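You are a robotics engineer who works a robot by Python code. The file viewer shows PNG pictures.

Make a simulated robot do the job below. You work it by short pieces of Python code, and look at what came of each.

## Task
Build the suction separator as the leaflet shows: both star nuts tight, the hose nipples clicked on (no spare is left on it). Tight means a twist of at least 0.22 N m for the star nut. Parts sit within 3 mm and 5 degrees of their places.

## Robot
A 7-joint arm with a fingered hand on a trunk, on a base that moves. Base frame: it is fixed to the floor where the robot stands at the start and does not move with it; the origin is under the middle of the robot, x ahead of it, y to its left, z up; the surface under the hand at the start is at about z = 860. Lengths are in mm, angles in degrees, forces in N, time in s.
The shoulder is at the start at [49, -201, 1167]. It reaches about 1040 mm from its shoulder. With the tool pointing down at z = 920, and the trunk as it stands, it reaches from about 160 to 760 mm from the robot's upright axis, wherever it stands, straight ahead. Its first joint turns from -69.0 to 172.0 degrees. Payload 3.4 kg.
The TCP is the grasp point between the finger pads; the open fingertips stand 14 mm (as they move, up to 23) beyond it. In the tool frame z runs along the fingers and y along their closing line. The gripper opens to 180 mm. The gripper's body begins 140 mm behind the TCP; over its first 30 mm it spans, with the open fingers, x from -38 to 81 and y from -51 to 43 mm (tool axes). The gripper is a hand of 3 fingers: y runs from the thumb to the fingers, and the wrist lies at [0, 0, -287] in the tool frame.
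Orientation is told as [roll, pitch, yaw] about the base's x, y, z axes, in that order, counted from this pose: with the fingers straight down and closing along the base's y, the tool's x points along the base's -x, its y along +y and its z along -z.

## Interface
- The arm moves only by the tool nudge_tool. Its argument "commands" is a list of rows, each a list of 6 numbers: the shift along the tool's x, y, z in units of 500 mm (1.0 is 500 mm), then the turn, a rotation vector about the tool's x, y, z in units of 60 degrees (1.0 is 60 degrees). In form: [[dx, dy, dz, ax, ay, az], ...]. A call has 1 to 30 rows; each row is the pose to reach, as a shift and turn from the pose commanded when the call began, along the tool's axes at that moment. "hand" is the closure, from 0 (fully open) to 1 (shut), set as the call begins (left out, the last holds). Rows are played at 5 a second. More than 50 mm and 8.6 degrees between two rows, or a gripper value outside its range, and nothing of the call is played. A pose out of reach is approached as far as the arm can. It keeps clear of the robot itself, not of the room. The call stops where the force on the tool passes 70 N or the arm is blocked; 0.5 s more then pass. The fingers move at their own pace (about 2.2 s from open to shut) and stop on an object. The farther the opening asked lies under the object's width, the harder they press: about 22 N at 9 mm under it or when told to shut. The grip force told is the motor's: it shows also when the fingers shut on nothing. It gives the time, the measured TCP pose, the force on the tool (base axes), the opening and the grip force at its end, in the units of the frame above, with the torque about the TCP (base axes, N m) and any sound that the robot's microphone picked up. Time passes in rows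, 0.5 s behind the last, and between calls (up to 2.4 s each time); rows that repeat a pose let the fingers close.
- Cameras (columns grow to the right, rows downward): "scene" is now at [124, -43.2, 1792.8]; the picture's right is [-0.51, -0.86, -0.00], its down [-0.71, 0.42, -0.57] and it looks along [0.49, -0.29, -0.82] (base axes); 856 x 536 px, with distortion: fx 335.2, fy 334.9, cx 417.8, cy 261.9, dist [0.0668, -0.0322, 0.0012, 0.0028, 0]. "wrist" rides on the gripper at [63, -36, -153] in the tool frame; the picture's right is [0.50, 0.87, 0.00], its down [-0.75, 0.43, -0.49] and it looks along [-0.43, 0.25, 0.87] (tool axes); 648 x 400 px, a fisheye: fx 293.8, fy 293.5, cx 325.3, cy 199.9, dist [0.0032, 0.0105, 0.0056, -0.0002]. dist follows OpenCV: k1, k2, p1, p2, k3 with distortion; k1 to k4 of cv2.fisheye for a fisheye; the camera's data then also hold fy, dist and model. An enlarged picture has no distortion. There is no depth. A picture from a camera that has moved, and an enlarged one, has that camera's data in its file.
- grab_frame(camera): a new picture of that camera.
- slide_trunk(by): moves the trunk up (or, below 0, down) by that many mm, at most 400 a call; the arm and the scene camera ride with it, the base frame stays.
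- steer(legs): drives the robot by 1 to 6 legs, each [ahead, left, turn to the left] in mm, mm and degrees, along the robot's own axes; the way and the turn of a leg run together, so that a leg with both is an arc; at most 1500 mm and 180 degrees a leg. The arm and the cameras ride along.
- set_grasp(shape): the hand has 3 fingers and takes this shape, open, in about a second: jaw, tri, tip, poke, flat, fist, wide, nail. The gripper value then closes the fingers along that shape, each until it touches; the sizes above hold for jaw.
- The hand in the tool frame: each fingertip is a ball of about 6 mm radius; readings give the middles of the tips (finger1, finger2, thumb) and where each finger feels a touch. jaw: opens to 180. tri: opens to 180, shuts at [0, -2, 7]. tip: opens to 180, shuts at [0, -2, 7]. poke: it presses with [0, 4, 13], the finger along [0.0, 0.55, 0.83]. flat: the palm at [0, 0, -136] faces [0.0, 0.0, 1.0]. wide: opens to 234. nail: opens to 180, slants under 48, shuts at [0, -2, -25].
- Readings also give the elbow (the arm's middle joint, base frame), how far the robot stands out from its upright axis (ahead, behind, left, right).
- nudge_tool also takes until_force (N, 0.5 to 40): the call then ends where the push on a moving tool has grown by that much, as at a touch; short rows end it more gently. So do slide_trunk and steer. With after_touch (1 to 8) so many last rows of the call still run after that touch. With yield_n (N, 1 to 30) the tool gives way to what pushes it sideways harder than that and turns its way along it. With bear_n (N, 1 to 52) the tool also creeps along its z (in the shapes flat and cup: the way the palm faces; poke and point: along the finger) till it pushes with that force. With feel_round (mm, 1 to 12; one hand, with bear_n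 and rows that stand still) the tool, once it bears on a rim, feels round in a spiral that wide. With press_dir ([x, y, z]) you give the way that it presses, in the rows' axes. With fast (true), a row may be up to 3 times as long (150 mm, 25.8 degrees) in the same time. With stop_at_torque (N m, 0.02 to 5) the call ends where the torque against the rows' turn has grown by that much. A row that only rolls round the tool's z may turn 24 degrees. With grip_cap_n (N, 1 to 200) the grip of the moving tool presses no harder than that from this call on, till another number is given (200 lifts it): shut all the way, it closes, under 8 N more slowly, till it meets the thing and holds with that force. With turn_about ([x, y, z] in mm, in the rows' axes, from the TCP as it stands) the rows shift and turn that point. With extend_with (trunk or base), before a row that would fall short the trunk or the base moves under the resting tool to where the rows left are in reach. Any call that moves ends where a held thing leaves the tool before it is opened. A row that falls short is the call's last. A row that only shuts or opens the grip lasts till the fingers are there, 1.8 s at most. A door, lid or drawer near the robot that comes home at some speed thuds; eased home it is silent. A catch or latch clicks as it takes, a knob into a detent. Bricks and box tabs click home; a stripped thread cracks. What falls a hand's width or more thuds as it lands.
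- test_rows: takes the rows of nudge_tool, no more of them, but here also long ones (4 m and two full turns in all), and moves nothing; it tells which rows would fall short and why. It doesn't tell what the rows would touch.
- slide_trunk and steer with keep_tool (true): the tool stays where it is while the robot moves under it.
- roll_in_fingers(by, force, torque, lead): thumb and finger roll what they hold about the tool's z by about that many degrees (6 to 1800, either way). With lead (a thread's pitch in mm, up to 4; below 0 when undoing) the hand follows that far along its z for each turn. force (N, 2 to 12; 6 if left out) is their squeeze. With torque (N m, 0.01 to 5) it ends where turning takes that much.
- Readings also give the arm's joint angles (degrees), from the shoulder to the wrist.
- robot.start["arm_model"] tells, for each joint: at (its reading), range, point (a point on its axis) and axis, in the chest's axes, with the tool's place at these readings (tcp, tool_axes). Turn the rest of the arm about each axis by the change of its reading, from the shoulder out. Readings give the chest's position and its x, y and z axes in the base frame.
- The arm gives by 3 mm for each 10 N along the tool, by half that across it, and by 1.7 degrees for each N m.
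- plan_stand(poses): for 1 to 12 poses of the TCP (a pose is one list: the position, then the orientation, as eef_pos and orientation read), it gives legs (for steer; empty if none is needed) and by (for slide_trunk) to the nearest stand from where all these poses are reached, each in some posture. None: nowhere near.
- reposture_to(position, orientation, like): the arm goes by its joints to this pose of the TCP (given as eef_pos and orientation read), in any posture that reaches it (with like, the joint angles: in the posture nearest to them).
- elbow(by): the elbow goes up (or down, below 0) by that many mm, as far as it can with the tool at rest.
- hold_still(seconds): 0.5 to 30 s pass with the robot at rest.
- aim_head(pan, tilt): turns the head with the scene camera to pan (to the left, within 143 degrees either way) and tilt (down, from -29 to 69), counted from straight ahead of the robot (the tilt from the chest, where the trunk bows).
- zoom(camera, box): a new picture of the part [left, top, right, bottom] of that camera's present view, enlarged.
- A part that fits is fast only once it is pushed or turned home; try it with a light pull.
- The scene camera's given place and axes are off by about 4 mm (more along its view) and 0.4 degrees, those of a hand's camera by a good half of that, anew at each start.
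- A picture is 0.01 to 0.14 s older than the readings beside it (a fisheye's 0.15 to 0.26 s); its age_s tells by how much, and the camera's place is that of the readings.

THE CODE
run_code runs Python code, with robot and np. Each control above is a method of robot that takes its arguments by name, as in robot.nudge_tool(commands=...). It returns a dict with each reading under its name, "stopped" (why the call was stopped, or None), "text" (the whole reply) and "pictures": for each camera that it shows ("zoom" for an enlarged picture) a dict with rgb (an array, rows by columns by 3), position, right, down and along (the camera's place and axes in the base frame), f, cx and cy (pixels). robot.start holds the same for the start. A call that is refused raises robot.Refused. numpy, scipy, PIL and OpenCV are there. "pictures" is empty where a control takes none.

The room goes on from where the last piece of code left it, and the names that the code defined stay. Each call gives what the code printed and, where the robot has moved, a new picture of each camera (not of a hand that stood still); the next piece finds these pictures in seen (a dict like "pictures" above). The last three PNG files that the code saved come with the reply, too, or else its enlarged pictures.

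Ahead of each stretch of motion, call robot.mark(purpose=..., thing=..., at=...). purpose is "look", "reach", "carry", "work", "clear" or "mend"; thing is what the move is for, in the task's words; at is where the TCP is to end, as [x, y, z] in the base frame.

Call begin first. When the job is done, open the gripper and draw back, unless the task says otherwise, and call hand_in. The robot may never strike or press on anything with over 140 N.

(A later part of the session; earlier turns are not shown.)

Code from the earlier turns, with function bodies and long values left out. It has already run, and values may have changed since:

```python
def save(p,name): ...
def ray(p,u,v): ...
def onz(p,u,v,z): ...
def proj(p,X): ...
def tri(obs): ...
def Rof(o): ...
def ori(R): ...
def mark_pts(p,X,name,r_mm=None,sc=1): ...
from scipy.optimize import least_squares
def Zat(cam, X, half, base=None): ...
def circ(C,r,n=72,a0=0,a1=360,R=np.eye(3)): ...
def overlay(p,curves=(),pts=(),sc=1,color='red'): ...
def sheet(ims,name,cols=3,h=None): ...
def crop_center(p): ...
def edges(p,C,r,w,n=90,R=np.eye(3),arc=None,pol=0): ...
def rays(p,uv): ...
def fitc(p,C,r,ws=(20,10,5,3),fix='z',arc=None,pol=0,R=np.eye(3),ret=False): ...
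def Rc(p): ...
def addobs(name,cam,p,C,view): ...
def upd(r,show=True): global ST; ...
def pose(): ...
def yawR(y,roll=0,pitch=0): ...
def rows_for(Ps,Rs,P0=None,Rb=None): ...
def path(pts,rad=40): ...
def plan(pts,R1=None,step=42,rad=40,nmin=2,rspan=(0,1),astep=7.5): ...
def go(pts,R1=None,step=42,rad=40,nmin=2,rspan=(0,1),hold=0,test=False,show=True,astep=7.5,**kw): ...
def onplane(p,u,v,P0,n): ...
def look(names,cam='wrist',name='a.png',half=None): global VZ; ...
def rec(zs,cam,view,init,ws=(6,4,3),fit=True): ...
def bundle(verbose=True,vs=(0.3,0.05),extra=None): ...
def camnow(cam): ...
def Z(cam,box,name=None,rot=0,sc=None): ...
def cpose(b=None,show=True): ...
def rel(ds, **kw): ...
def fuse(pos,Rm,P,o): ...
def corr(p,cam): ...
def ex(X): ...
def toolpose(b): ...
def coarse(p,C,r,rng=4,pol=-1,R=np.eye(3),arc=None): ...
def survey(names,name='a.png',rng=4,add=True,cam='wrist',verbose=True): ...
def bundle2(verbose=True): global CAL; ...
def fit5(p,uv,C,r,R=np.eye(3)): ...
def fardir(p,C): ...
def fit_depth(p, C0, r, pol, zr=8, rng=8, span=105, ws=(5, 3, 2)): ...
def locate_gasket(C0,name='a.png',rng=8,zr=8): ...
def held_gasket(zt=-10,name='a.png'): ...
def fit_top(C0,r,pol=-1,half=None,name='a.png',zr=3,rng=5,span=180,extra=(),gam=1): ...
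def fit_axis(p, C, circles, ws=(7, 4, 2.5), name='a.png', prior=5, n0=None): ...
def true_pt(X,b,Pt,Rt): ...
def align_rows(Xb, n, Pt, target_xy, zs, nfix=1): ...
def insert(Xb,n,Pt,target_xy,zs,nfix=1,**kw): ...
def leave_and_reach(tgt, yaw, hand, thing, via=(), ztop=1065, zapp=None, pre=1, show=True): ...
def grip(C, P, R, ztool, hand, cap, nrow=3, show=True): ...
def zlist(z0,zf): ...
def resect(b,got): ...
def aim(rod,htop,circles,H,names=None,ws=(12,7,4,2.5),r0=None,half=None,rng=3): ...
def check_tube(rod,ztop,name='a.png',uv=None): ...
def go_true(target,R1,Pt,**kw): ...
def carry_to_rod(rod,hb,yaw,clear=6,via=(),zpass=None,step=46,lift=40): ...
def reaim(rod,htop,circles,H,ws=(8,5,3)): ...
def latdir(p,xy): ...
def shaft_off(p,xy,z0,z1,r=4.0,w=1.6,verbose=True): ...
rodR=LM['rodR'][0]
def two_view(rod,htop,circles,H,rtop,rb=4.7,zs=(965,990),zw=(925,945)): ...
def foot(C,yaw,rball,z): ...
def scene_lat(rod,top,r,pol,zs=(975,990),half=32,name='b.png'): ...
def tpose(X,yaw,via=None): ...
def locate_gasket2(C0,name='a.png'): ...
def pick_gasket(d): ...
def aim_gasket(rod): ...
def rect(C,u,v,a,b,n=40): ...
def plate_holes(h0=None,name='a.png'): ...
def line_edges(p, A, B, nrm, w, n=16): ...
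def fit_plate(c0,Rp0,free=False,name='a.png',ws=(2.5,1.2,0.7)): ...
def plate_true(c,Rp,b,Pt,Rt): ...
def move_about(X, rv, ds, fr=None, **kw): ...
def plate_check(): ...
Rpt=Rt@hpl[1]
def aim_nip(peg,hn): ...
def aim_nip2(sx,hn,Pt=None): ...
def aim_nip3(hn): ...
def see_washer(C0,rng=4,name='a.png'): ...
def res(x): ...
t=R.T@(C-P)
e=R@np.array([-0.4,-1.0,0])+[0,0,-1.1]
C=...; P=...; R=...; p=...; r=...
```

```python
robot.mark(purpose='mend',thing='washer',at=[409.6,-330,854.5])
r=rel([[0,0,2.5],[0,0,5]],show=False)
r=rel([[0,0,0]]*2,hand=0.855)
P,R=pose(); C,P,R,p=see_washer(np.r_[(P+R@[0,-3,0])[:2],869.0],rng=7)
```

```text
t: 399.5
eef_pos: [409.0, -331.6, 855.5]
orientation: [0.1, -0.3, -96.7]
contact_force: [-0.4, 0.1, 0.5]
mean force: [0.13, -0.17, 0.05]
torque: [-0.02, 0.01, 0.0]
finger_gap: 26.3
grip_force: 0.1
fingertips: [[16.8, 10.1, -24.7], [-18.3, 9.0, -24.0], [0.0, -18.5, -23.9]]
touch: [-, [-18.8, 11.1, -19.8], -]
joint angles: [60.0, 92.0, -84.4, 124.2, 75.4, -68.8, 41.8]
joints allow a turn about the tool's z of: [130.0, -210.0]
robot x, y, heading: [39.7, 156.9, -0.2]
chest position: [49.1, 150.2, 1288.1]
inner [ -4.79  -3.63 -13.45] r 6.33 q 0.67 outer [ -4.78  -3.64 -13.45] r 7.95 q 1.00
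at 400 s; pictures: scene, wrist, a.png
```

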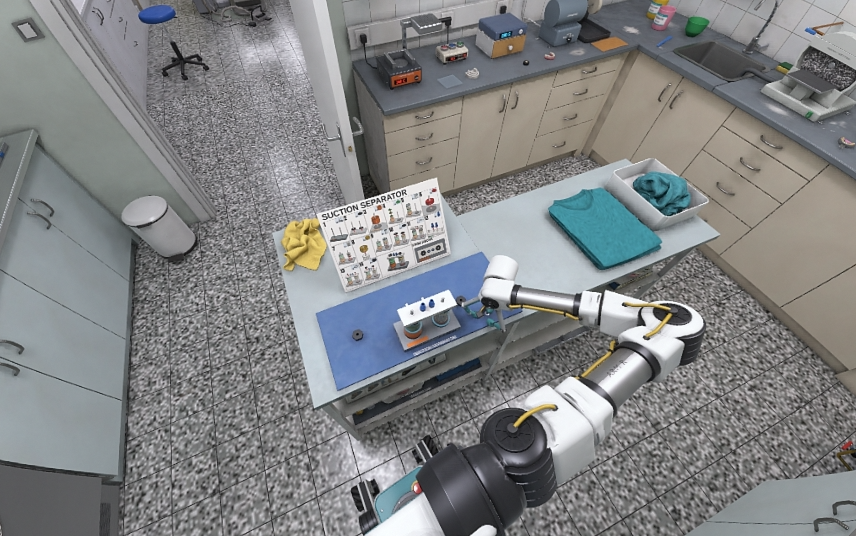

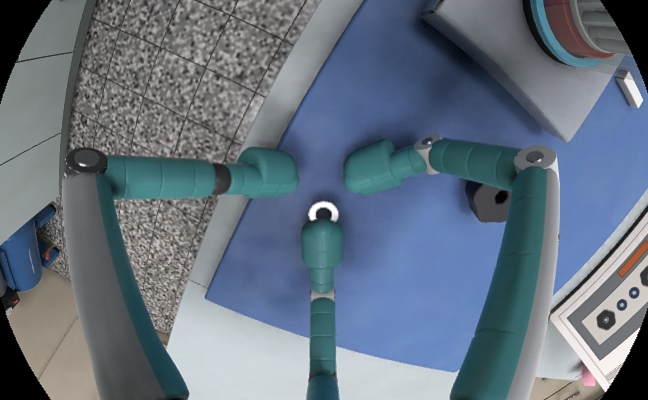

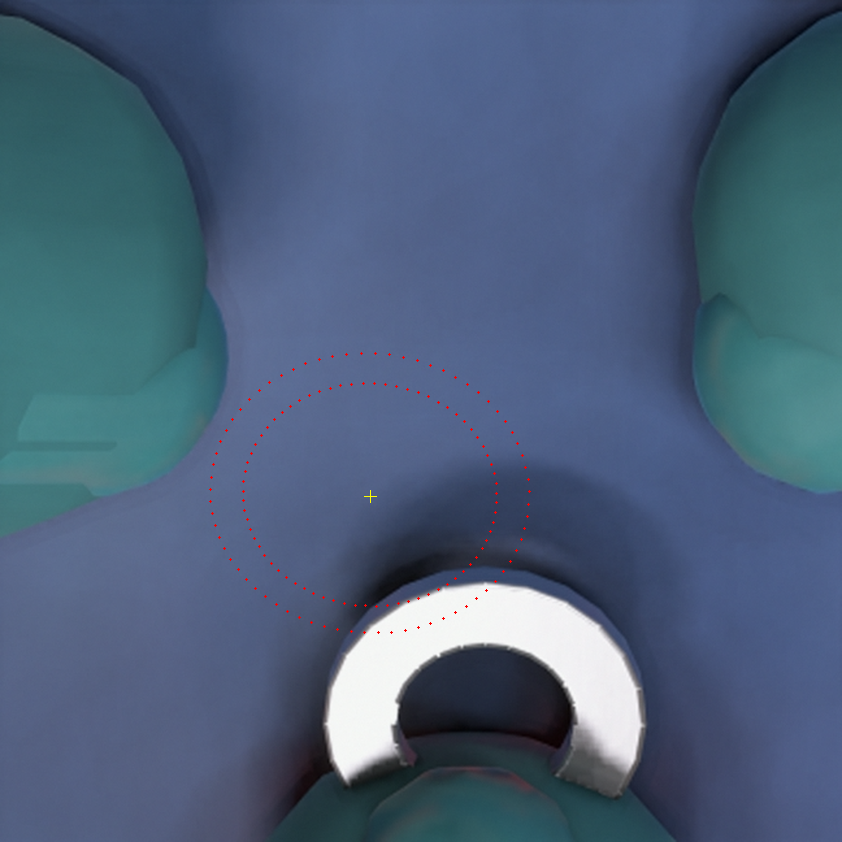

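```python
def washer_pose(t0,name='a.png',half=14):
    b=camnow('wrist'); P,R=toolpose(b); C0=P+R@np.array(t0,float); p=Zat('wrist',C0,half,b)
    C1,sc=coarse(p,C0,7.85,4,-1)
    c,n=fit_axis(p,C1,[(7.8,0,('near',115),-1),(4.56,0,('near',115),1)],ws=(12,6,3),prior=15,name=name)
    print('tool',R.T@(c-P),'n',n); return c,n,P,R,p
c,n,P,R,p=washer_pose([-12,5.5,-19])
ps=Zat('scene',c,20); save(ps,'b.png')
```

```text
top [ 414.04 -342.66  874.81] tilt [-4.24 -0.54] med 0.030
tool [-10.45   6.15 -19.22] n [-0.01  0.07  1.  ]
at 400 s; pictures: a.png, b.png
```

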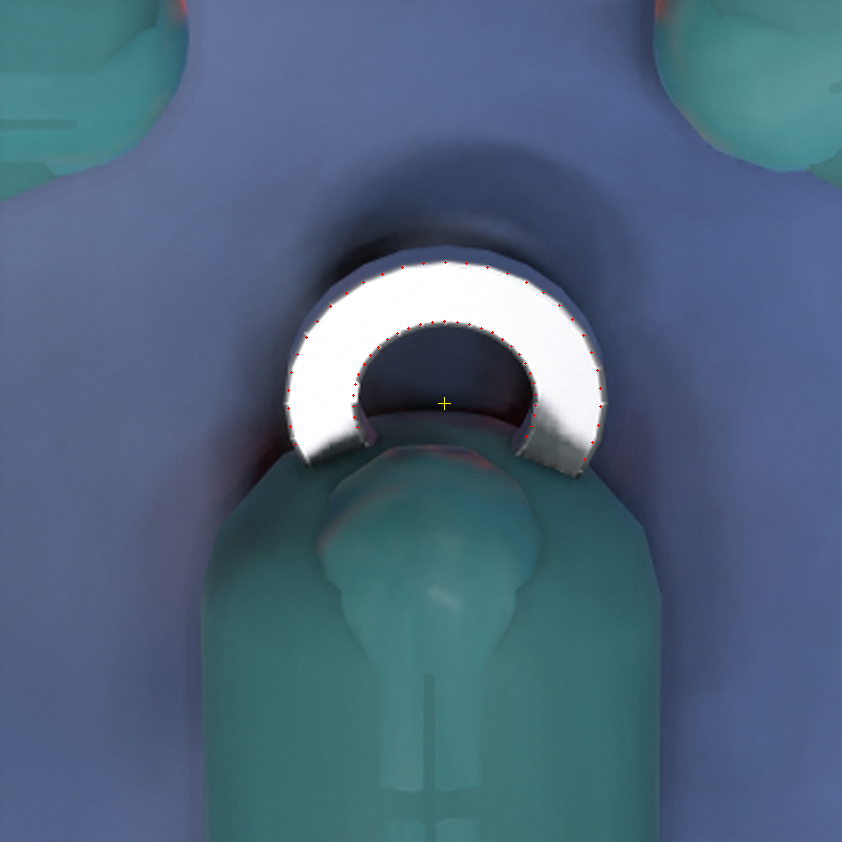

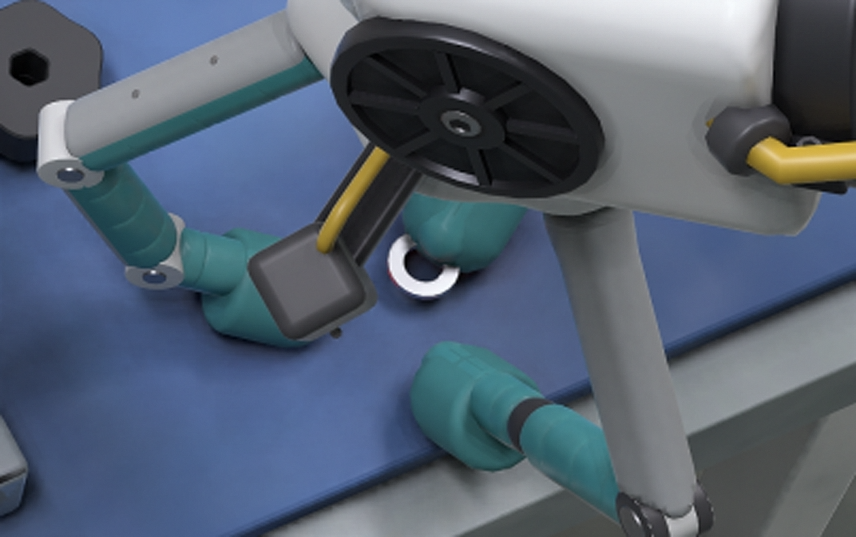

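```python
r=rel([[0,0,-z] for z in (2.5,4.2,5.4,6.4,7.4)],until_force=3)
r=rel([[0,0,-0.6]]*5,hand=0.953,grip_cap_n=3)
P,R=pose(); C,P,R,p=see_washer(P+R@[-2.5,0.5,-19.5])
```

```text
t: 401.4
eef_pos: [409.2, -331.4, 850.2]
orientation: [0.1, -0.3, -96.7]
contact_force: [-0.1, -0.9, 0.9]
torque: [0.01, 0.03, 0.0]
finger_gap: 26.4
grip_force: 0.0
fingertips: [[16.8, 10.1, -24.7], [-16.3, 10.2, -23.8], [0.3, -18.6, -25.2]]
touch: [-, -, [0.7, -19.5, -17.6]]
joint angles: [59.5, 91.8, -84.7, 123.9, 75.0, -68.2, 41.8]
joints allow a turn about the tool's z of: [130.0, -210.0]
robot x, y, heading: [39.7, 156.9, -0.2]
chest position: [48.9, 150.6, 1288.1]
stopped in row 5: the force on the tool changed by as much as was asked; the commanded pose now lies on the row's line, as far along as the tool got
t: 404.0
eef_pos: [409.3, -329.5, 849.5]
orientation: [0.1, -0.3, -96.7]
contact_force: [-1.4, -0.3, 1.6]
mean force: [-0.8, -0.09, 0.62]
torque: [0.02, -0.01, 0.0]
finger_gap: 7.8
grip_force: 0.2
fingertips: [[8.8, 5.3, -24.8], [-8.5, 4.1, -25.6], [-0.4, -9.8, -26.5]]
touch: [-, -, [0.9, -7.9, -18.1]]
joint angles: [59.4, 91.7, -84.7, 123.9, 74.9, -68.1, 41.9]
joints allow a turn about the tool's z of: [130.0, -210.0]
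robot x, y, heading: [39.7, 156.9, -0.2]
chest position: [48.8, 150.4, 1288.1]
inner [ -2.72   1.38 -19.25] r 4.52 q 0.72 outer [ -2.76   1.36 -19.25] r 7.81 q 0.86
at 405 s; pictures: scene, wrist, a.png
```

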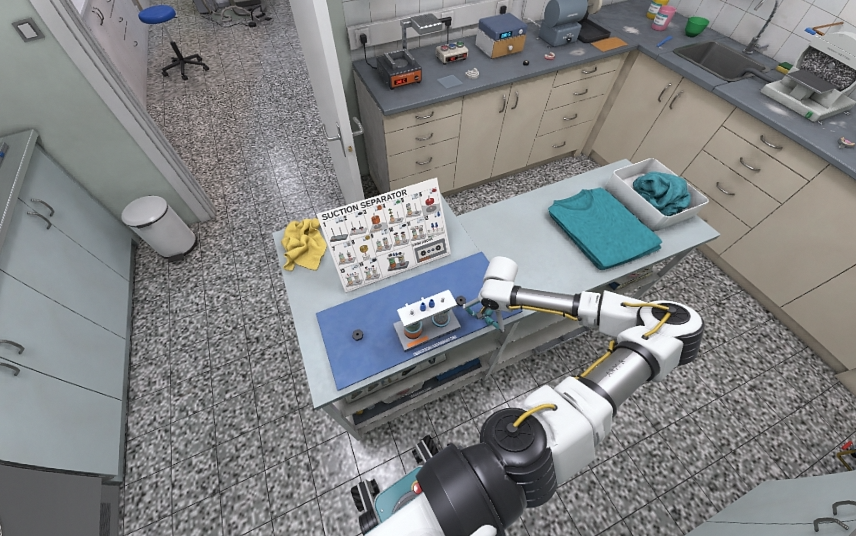

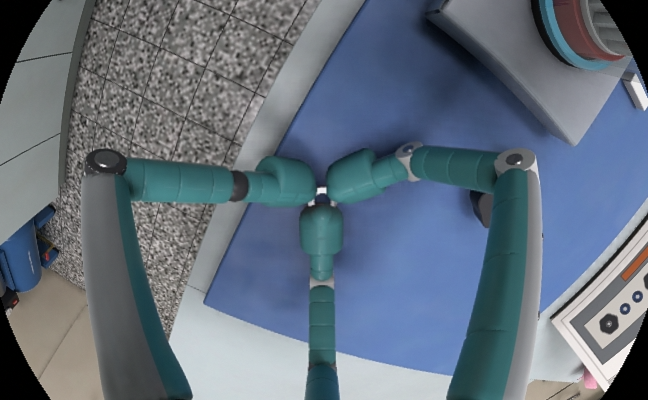

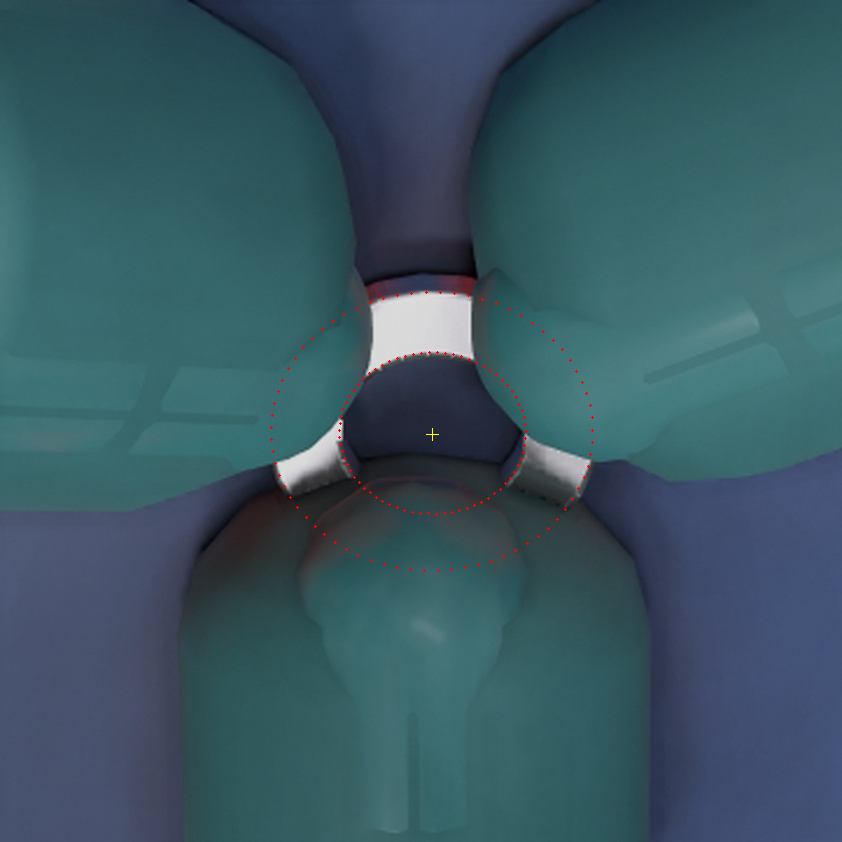

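```python
robot.mark(purpose='carry',thing='washer',at=[469,-190.4,1001])
r=rel([[0,0,z] for z in (3,8,15,20,20)])
P,R=pose(); C,P,R,p=see_washer(P+R@[-2.7,1.4,-19.3],rng=3)
ps=Zat('scene',C,20); save(ps,'b.png')
```

```text
t: 407.1
eef_pos: [410.8, -331.2, 860.7]
orientation: [0.1, -0.3, -96.7]
contact_force: [0.0, -0.3, -0.4]
torque: [0.02, 0.0, 0.01]
finger_gap: 9.1
grip_force: 0.0
fingertips: [[9.6, 5.7, -25.1], [-9.2, 5.3, -25.9], [0.0, -9.9, -25.1]]
joint angles: [59.9, 92.4, -83.4, 124.5, 76.1, -69.5, 41.4]
joints allow a turn about the tool's z of: [130.0, -210.0]
robot x, y, heading: [39.7, 156.9, -0.2]
chest position: [49.3, 150.1, 1288.1]
stopped in row 5: the held thing left the tool; the commanded pose is now the measured one
inner [ -3.56   1.66 -19.06] r 4.60 q 0.87 outer [ -3.55   1.64 -19.06] r 7.86 q 0.85
at 407 s; pictures: scene, wrist, a.png, b.png
```

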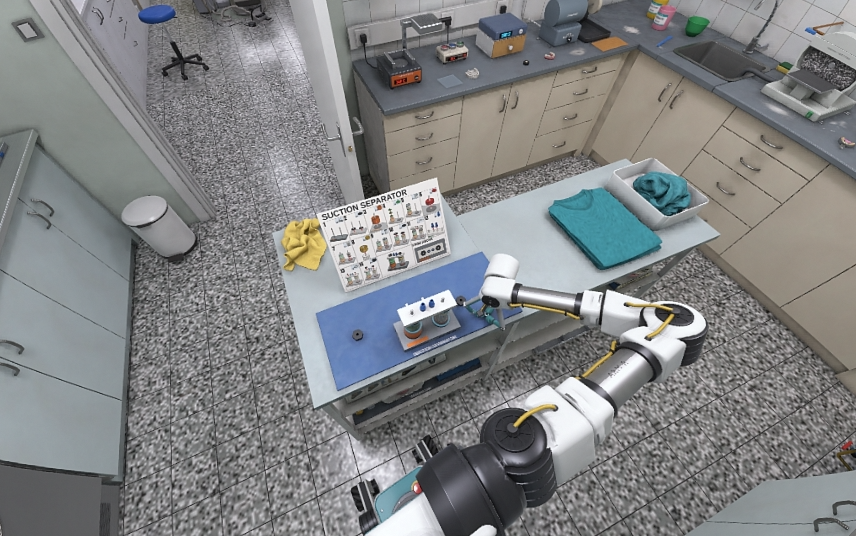

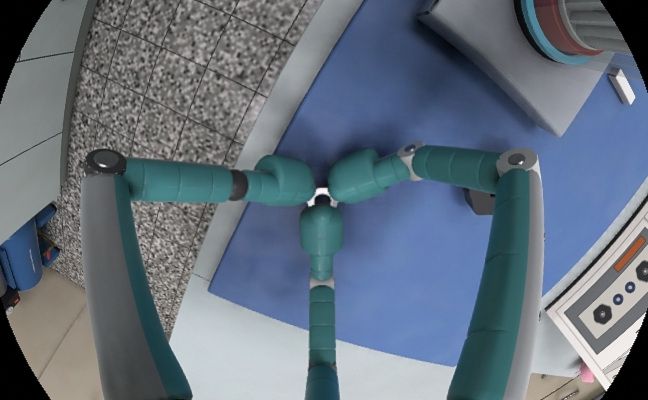

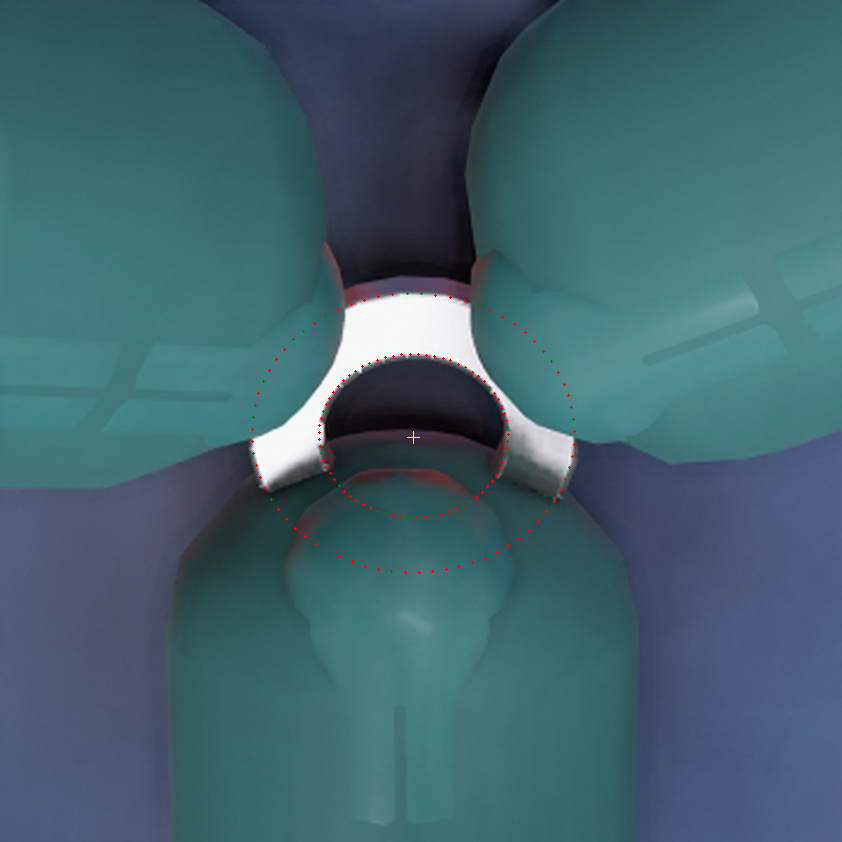

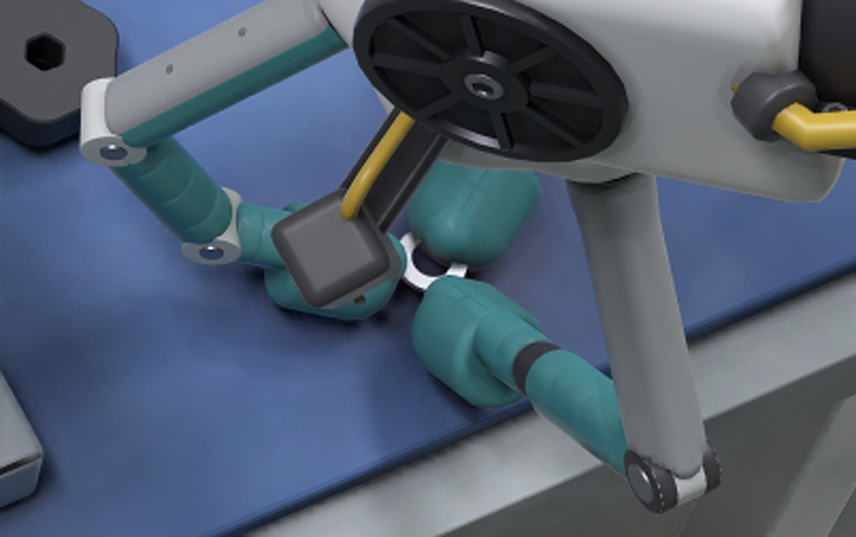

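```python
hw=R.T@(C-P); R1=yawR(-127)
tgt=rodR+[0,0,3.5+1.6]-R1@hw
P,R=pose()
r=go([[P[0],P[1],1050],[tgt[0],tgt[1],1054],tgt],R1,step=30,rad=30,rspan=(0.35,0.88),hold=2)
print(r['stopped'])
b,got=survey(['rodL','nipL','nipR'],name='c.png',add=False)
P,R=pose(); C,P,R,p=see_washer(P+R@hw,rng=2)
ps=Zat('scene',rodR,30); save(ps,'b.png')
```

```text
t: 410.5
eef_pos: [467.9, -186.4, 1023.5]
orientation: [0.0, 0.2, -127.3]
contact_force: [0.6, 0.4, -0.7]
mean force: [0.35, -0.22, 0.26]
torque: [-0.01, -0.01, -0.01]
finger_gap: 9.1
grip_force: 0.1
fingertips: [[9.6, 5.7, -25.1], [-9.2, 5.3, -25.9], [0.0, -9.9, -25.1]]
joint angles: [73.2, 76.3, -66.0, 132.3, 91.3, -97.8, 92.2]
joints allow a turn about the tool's z of: [80.0, -260.0]
robot x, y, heading: [39.8, 156.9, -0.2]
chest position: [49.6, 149.8, 1289.5]
None
nipL d [1.05 1.54] r 3.97/4.00 q 1.00 sc 5.0 
nipR d [1.   1.59] r 3.98/4.00 q 1.00 sc 5.0 
inner [ -3.28   1.67 -18.84] r 4.63 q 0.86 outer [ -3.16   1.6  -18.84] r 7.90 q 0.81
at 411 s; pictures: scene, wrist, c.png, a.png, b.png
```

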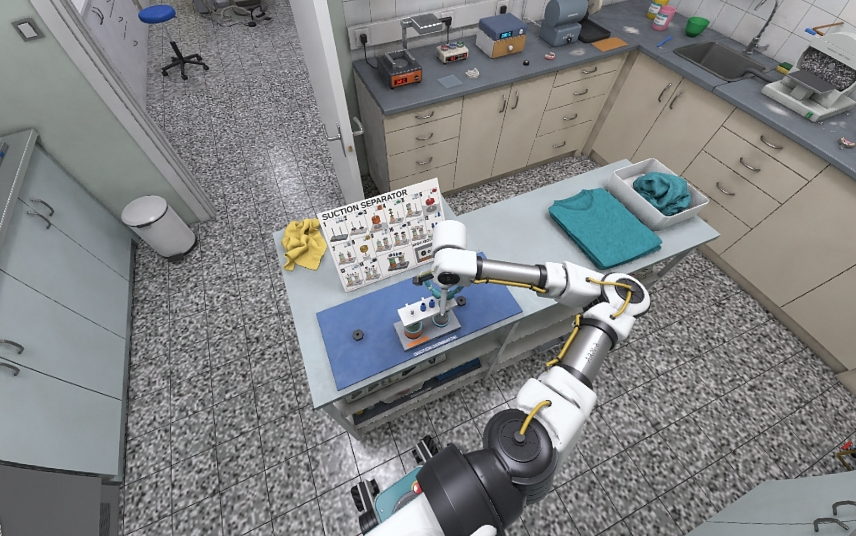

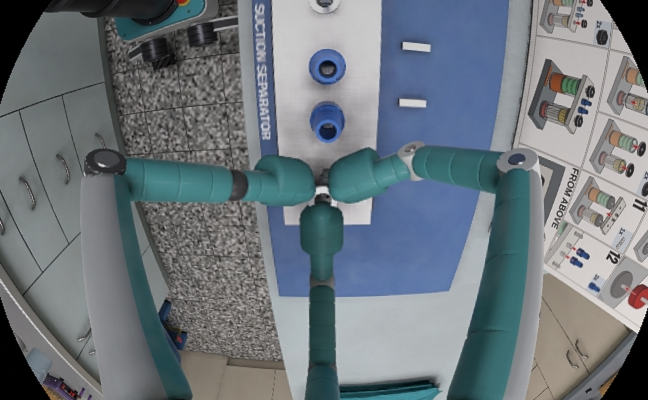

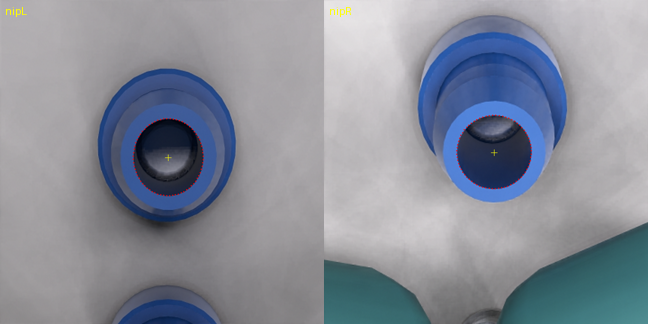

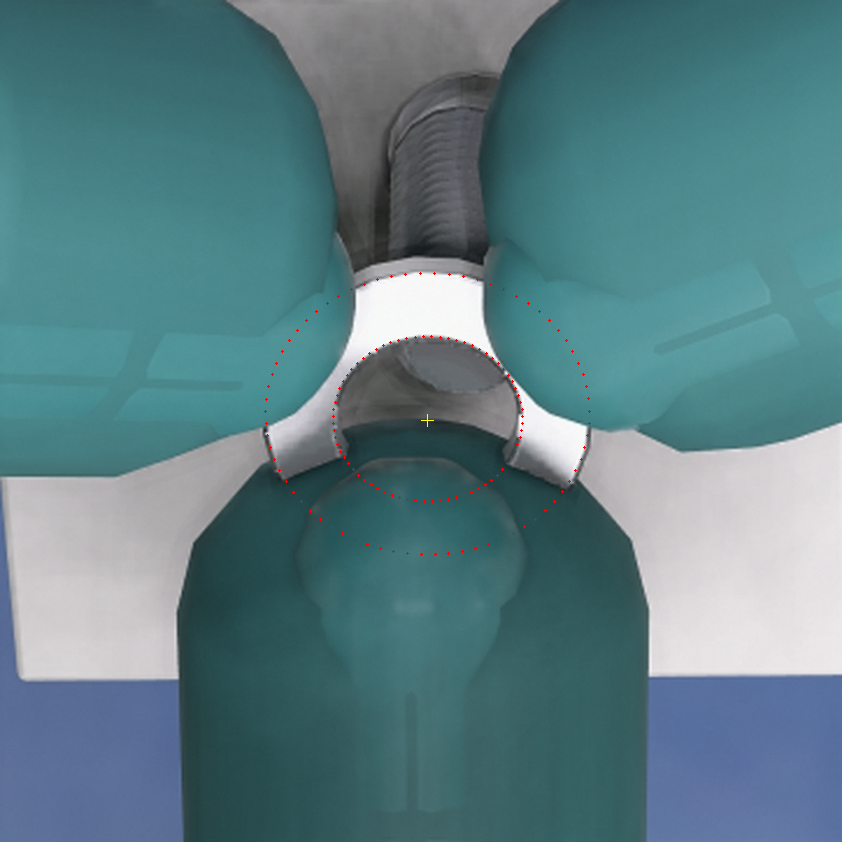

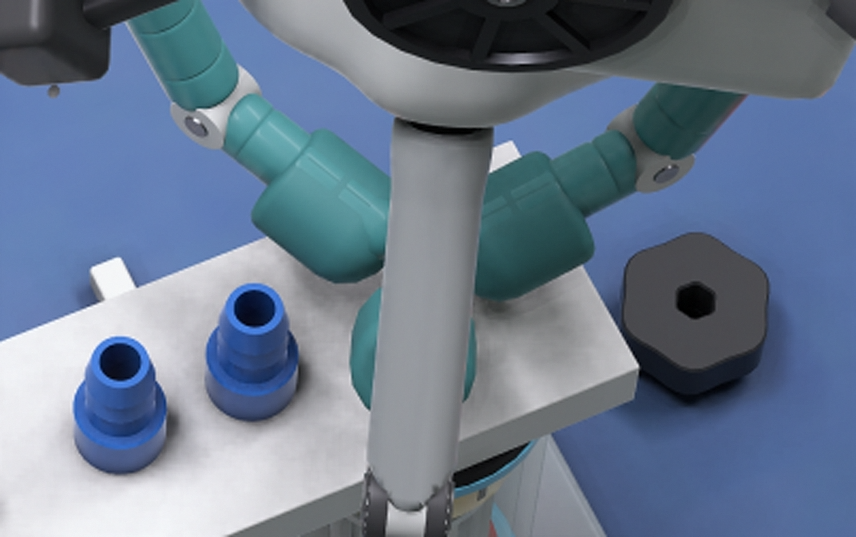

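```python
C0=rodR+[0.3,1.35,0]; a=fardir(p,C0)
e=edges(p,C0,2.97,8,arc=(a-70,a+60),pol=0); print(len(e))
d=rays(p,e); o=p['position']; X=o+d*((1038-o[2])/d[:,2])[:,None]
s=least_squares(lambda x:np.linalg.norm(X[:,:2]-x,axis=1)-2.97,C0[:2],loss='cauchy',f_scale=0.08); Cr=np.r_[s.x,1038]; print(Cr-rodR,np.median(np.abs(s.fun)))
Cwz=P+R@np.array([-3.2,1.62,-19.3])
overlay(p,[circ(Cr,2.97),circ(Cr-[0,0,20],4.0),circ(Cwz,4.6)],[Cr],sc=1.6).save('a.png')
print('washer-rod',Cwz-Cr)
```

```text
32
[0.3  1.87 0.  ] 0.03391365088080467
washer-rod [-2.08 -1.53  5.01]
at 411 s; pictures: a.png
```

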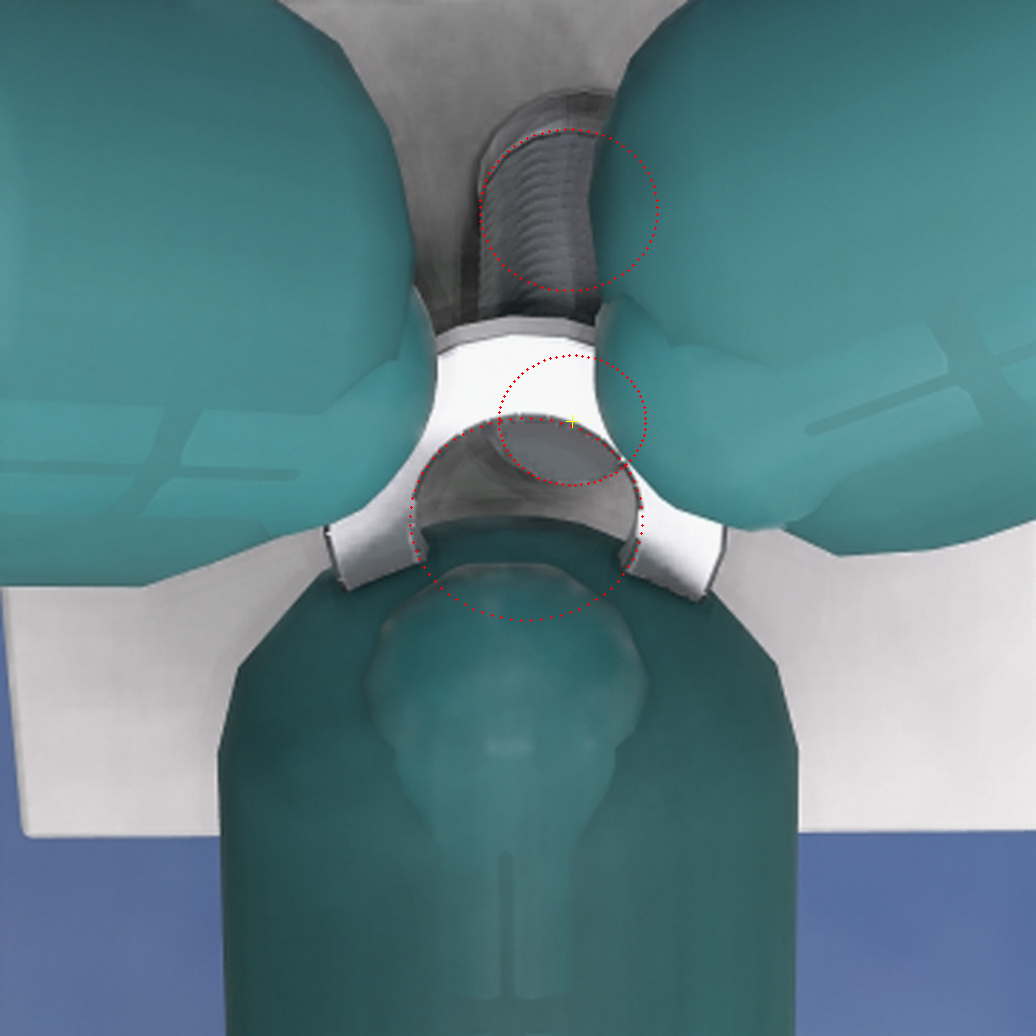

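```python
r=rel([[2.1,1.2,-0.8],[2.1,1.2,-2],[2.1,1.2,-2]])
P,R=pose(); C,P,R,p=see_washer(P+R@np.array([-3.2,1.62,-19.3]),rng=1.5)
C0=np.r_[C[:2],1038]; a=fardir(p,C0)
e=edges(p,C0,2.97,14,arc=(a-75,a+75),pol=0); print(len(e))
d=rays(p,e); o=p['position']; X=o+d*((1038-o[2])/d[:,2])[:,None]
s=least_squares(lambda x:np.linalg.norm(X[:,:2]-x,axis=1)-2.97,C0[:2],loss='cauchy',f_scale=0.08); Cr=np.r_[s.x,1038]; print(Cr-rodR,np.median(np.abs(s.fun)))
overlay(p,[circ(Cr,2.97),circ(Cr-[0,0,20],4.0),circ(C,4.6)],[Cr],sc=1.6).save('a.png')
print('washer-rod',C-Cr)
```

```text
t: 411.2
eef_pos: [470.5, -185.4, 1023.2]
orientation: [0.0, 0.3, -127.3]
contact_force: [1.0, -1.2, 0.6]
torque: [0.0, 0.05, 0.01]
finger_gap: 9.1
grip_force: 0.1
fingertips: [[9.6, 5.7, -25.1], [-9.2, 5.3, -25.9], [0.0, -9.9, -25.1]]
joint angles: [73.1, 76.0, -66.0, 131.9, 91.1, -97.8, 92.1]
joints allow a turn about the tool's z of: [80.0, -260.0]
robot x, y, heading: [39.7, 156.9, -0.2]
chest position: [49.5, 149.7, 1289.5]
inner [ -3.03   1.54 -19.32] r 4.61 q 0.91 outer [ -2.91   1.46 -19.32] r 7.87 q 0.88
38
[0.92 2.05 0.  ] 0.033384197752801326
washer-rod [ 0.06 -0.64  4.48]
at 411 s; pictures: scene, wrist, a.png
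```

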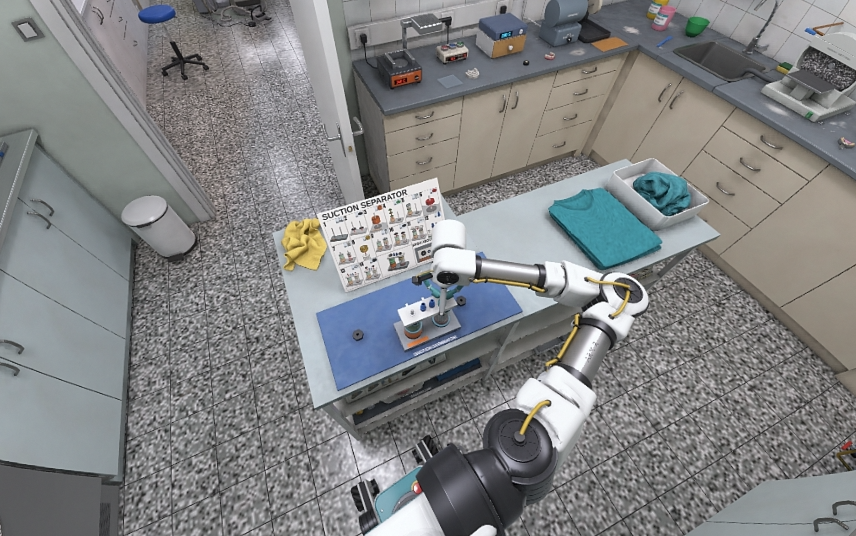

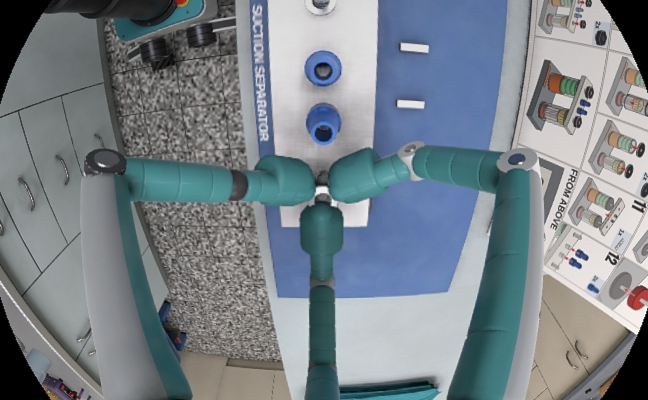

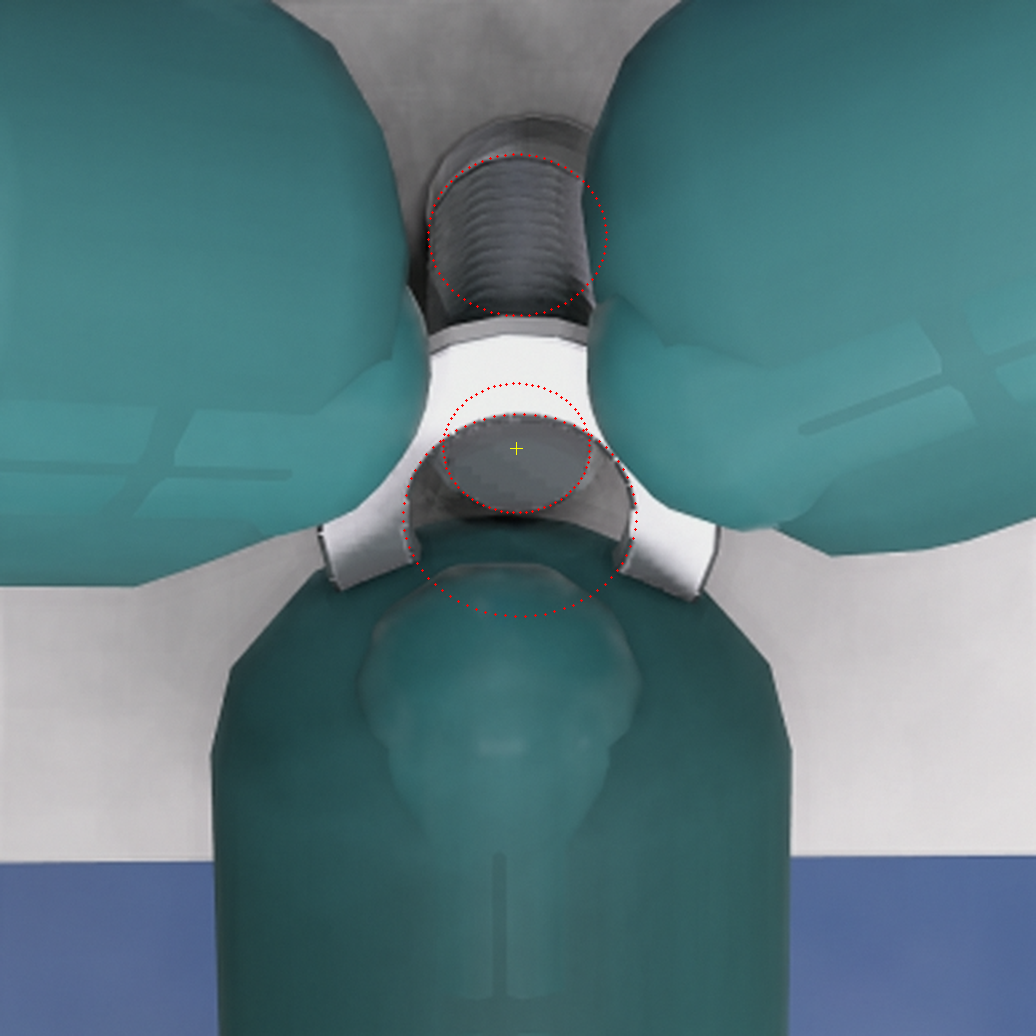

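```python
r=rel([[0,0.3,-z] for z in (1.2,2.4,3.6,4.8,6,7.2,8.4,9.6,10.8)],until_force=2)
print(r['stopped'])
P,R=pose(); b=camnow('wrist'); p=Zat('wrist',P+R@np.array([-3,1.5,-19.3]),15,b); save(p,'a.png',)
ps=Zat('scene',rodR,22); save(ps,'b.png')
```

```text
t: 413.0
eef_pos: [469.5, -184.7, 1019.1]
orientation: [0.1, 0.3, -127.3]
contact_force: [-0.6, -0.5, 2.0]
torque: [-0.01, -0.01, 0.0]
finger_gap: 9.0
grip_force: 0.0
fingertips: [[10.5, 6.2, -25.3], [-9.2, 5.3, -25.9], [0.0, -9.9, -25.1]]
touch: [-, [-5.5, 4.0, -18.5], -]
joint angles: [72.7, 76.0, -66.2, 132.0, 90.6, -97.4, 92.1]
joints allow a turn about the tool's z of: [80.0, -260.0]
robot x, y, heading: [39.7, 156.9, -0.2]
chest position: [49.2, 149.8, 1289.5]
stopped in row 6: the force on the tool changed by as much as was asked; the commanded pose now lies on the row's line, as far along as the tool got
stopped in row 6: the force on the tool changed by as much as was asked; the commanded pose now lies on the row's line, as far along as the tool got
at 415 s; pictures: scene, wrist, a.png, b.png
```

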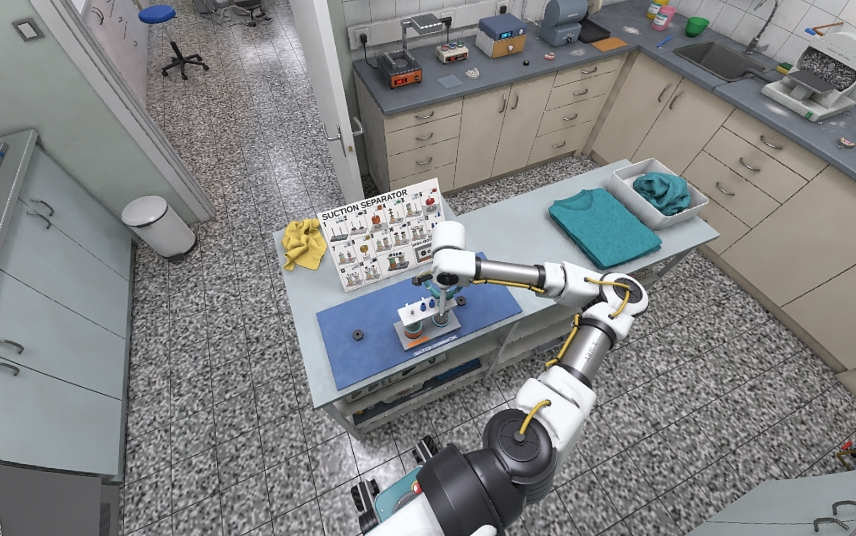

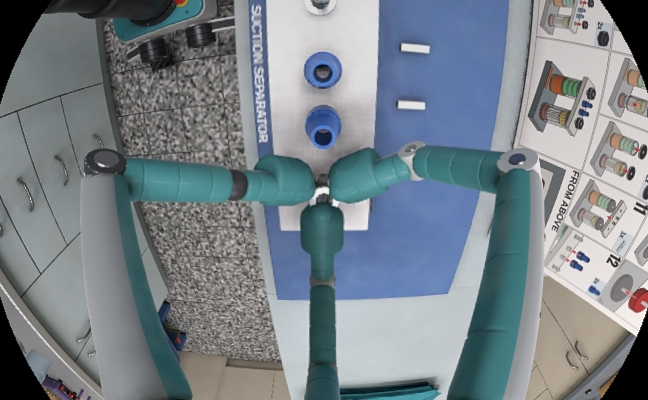

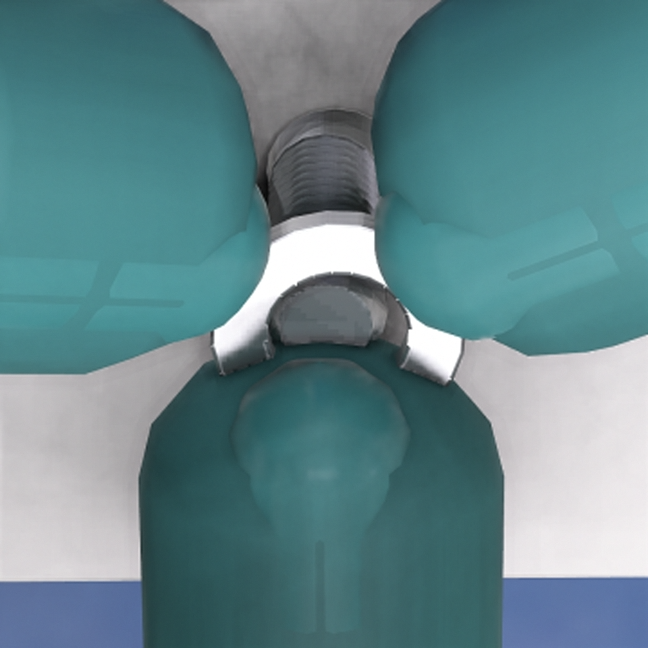

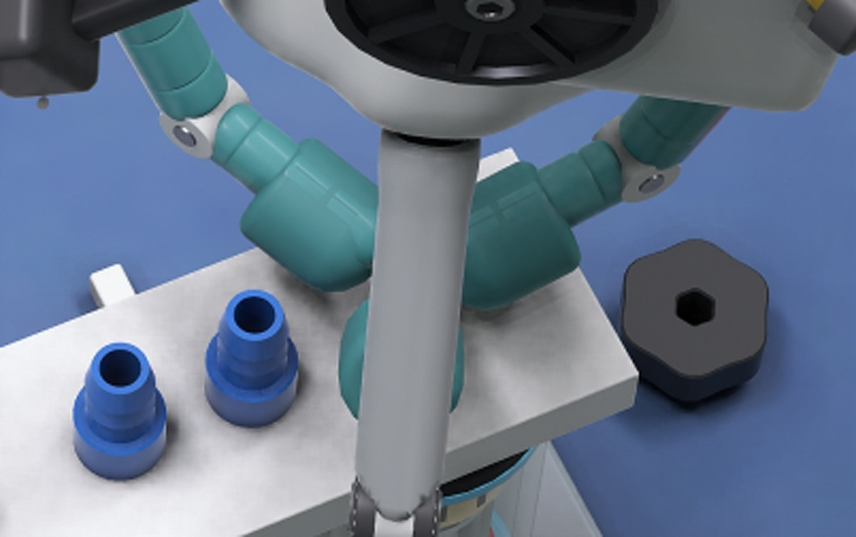

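```python
robot.mark(purpose='work',thing='washer',at=[469.0,-188.0,1018.5])
P,R=pose(); Xp=P+R@np.array([-5.0,3.0,-18.5]); u=Rpt[:,0]
ax=np.cross([0,0,1],u)
r=move_about(Xp,ax*10,[[0.2,0,0],[0.3,0,0],[0.4,0,0],[0.4,0,0],[0.4,0,0]],fr=[0.25,0.55,0.85,1,1])
P,R=pose(); b=camnow('wrist'); p=Zat('wrist',P+R@np.array([-3,1.5,-19.3]),15,b); save(p,'a.png',)
ps=Zat('scene',rodR,22); save(ps,'b.png')
```

```text
t: 415.9
eef_pos: [469.1, -189.9, 1020.3]
orientation: [5.0, -8.4, -127.4]
contact_force: [-0.1, 0.1, 2.3]
torque: [0.0, -0.03, 0.02]
finger_gap: 9.0
grip_force: 0.1
fingertips: [[10.5, 6.2, -25.3], [-9.7, 5.2, -24.1], [0.0, -9.9, -25.1]]
touch: [-, [-6.0, 3.5, -18.7], -]
joint angles: [73.7, 70.2, -68.5, 133.2, 85.3, -107.0, 98.0]
joints allow a turn about the tool's z of: [70.0, -270.0]
robot x, y, heading: [39.7, 156.9, -0.2]
chest position: [49.3, 150.3, 1289.5]
at 418 s; pictures: scene, wrist, a.png, b.png
```

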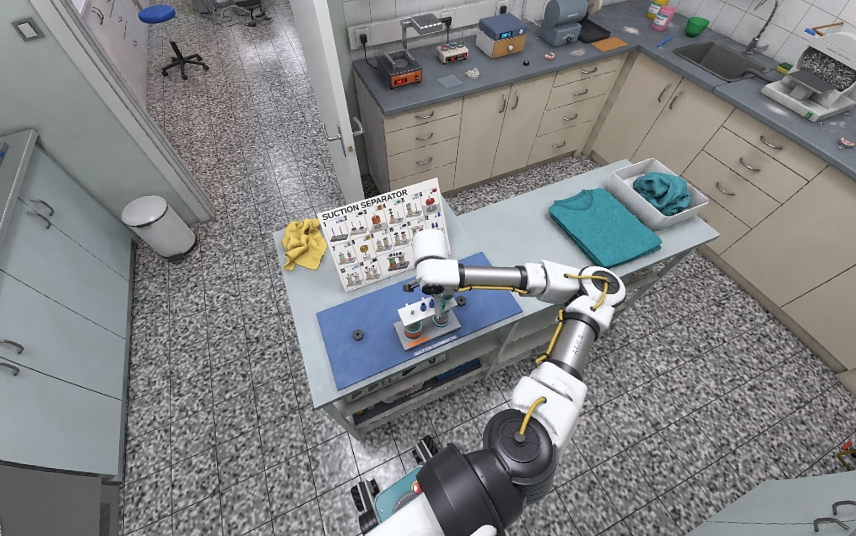

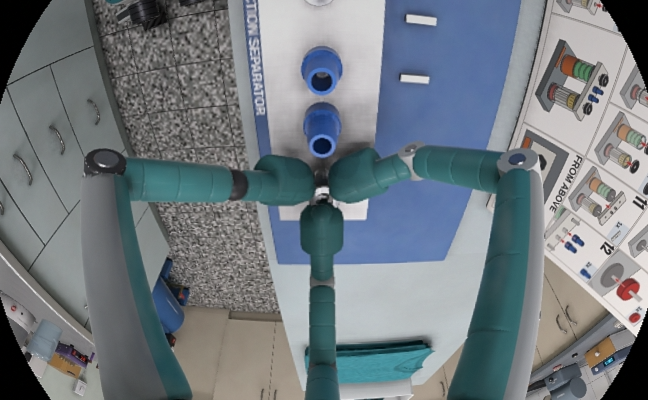

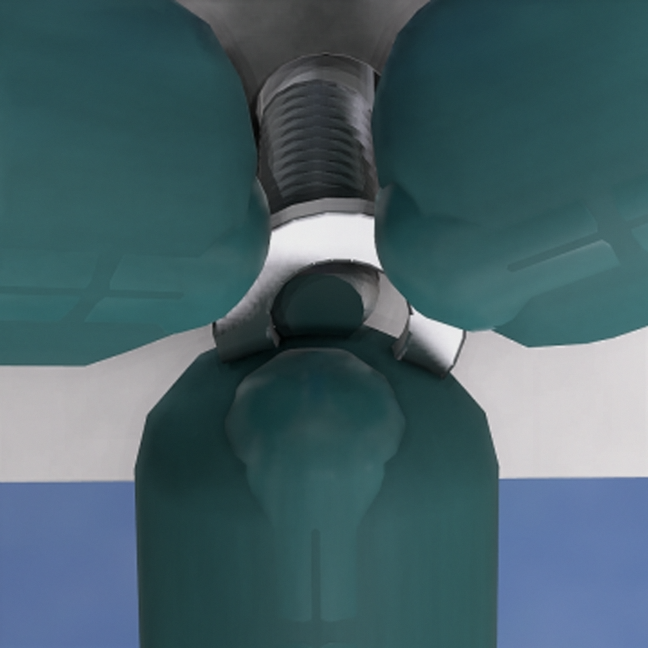

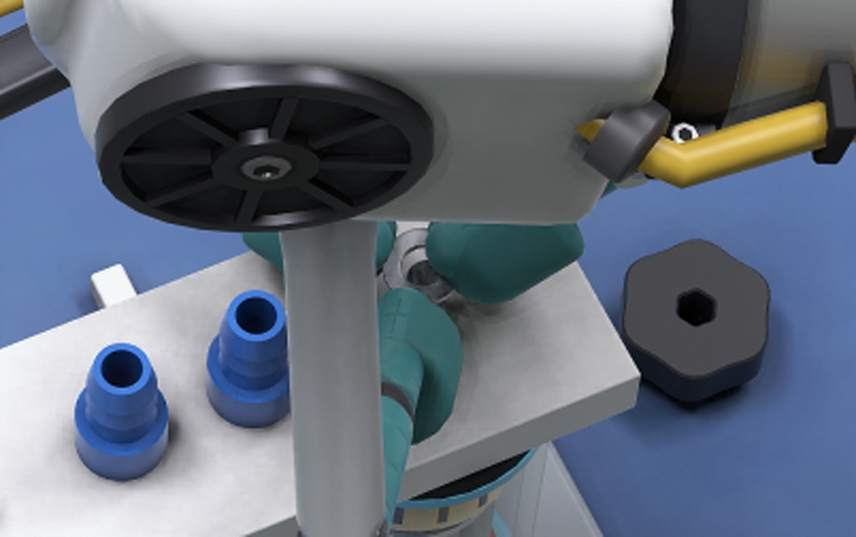

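```python
r=rel([[0,0,-0.6],[0,0,-1.6],[0,0,-3],[0,0,-4.5]],hand=0.895,until_force=4)
print(r['stopped'])
P,R=pose(); b=camnow('wrist'); p=Zat('wrist',rodR-[0,0,8],20,b); save(p,'a.png',)
ps=Zat('scene',rodR,22); save(ps,'b.png')
```

```text
t: 421.6
eef_pos: [470.0, -189.0, 1013.8]
orientation: [5.1, -8.6, -127.4]
contact_force: [0.4, 0.5, -0.4]
torque: [0.02, 0.0, 0.0]
finger_gap: 18.7
grip_force: 0.1
fingertips: [[11.9, 8.5, -24.5], [-14.2, 8.1, -25.2], [-0.4, -15.8, -24.8]]
joint angles: [73.1, 70.2, -68.9, 133.3, 84.4, -106.6, 98.0]
joints allow a turn about the tool's z of: [70.0, -270.0]
robot x, y, heading: [39.7, 156.9, -0.2]
chest position: [49.6, 150.1, 1289.5]
None
at 422 s; pictures: scene, wrist, a.png, b.png
```

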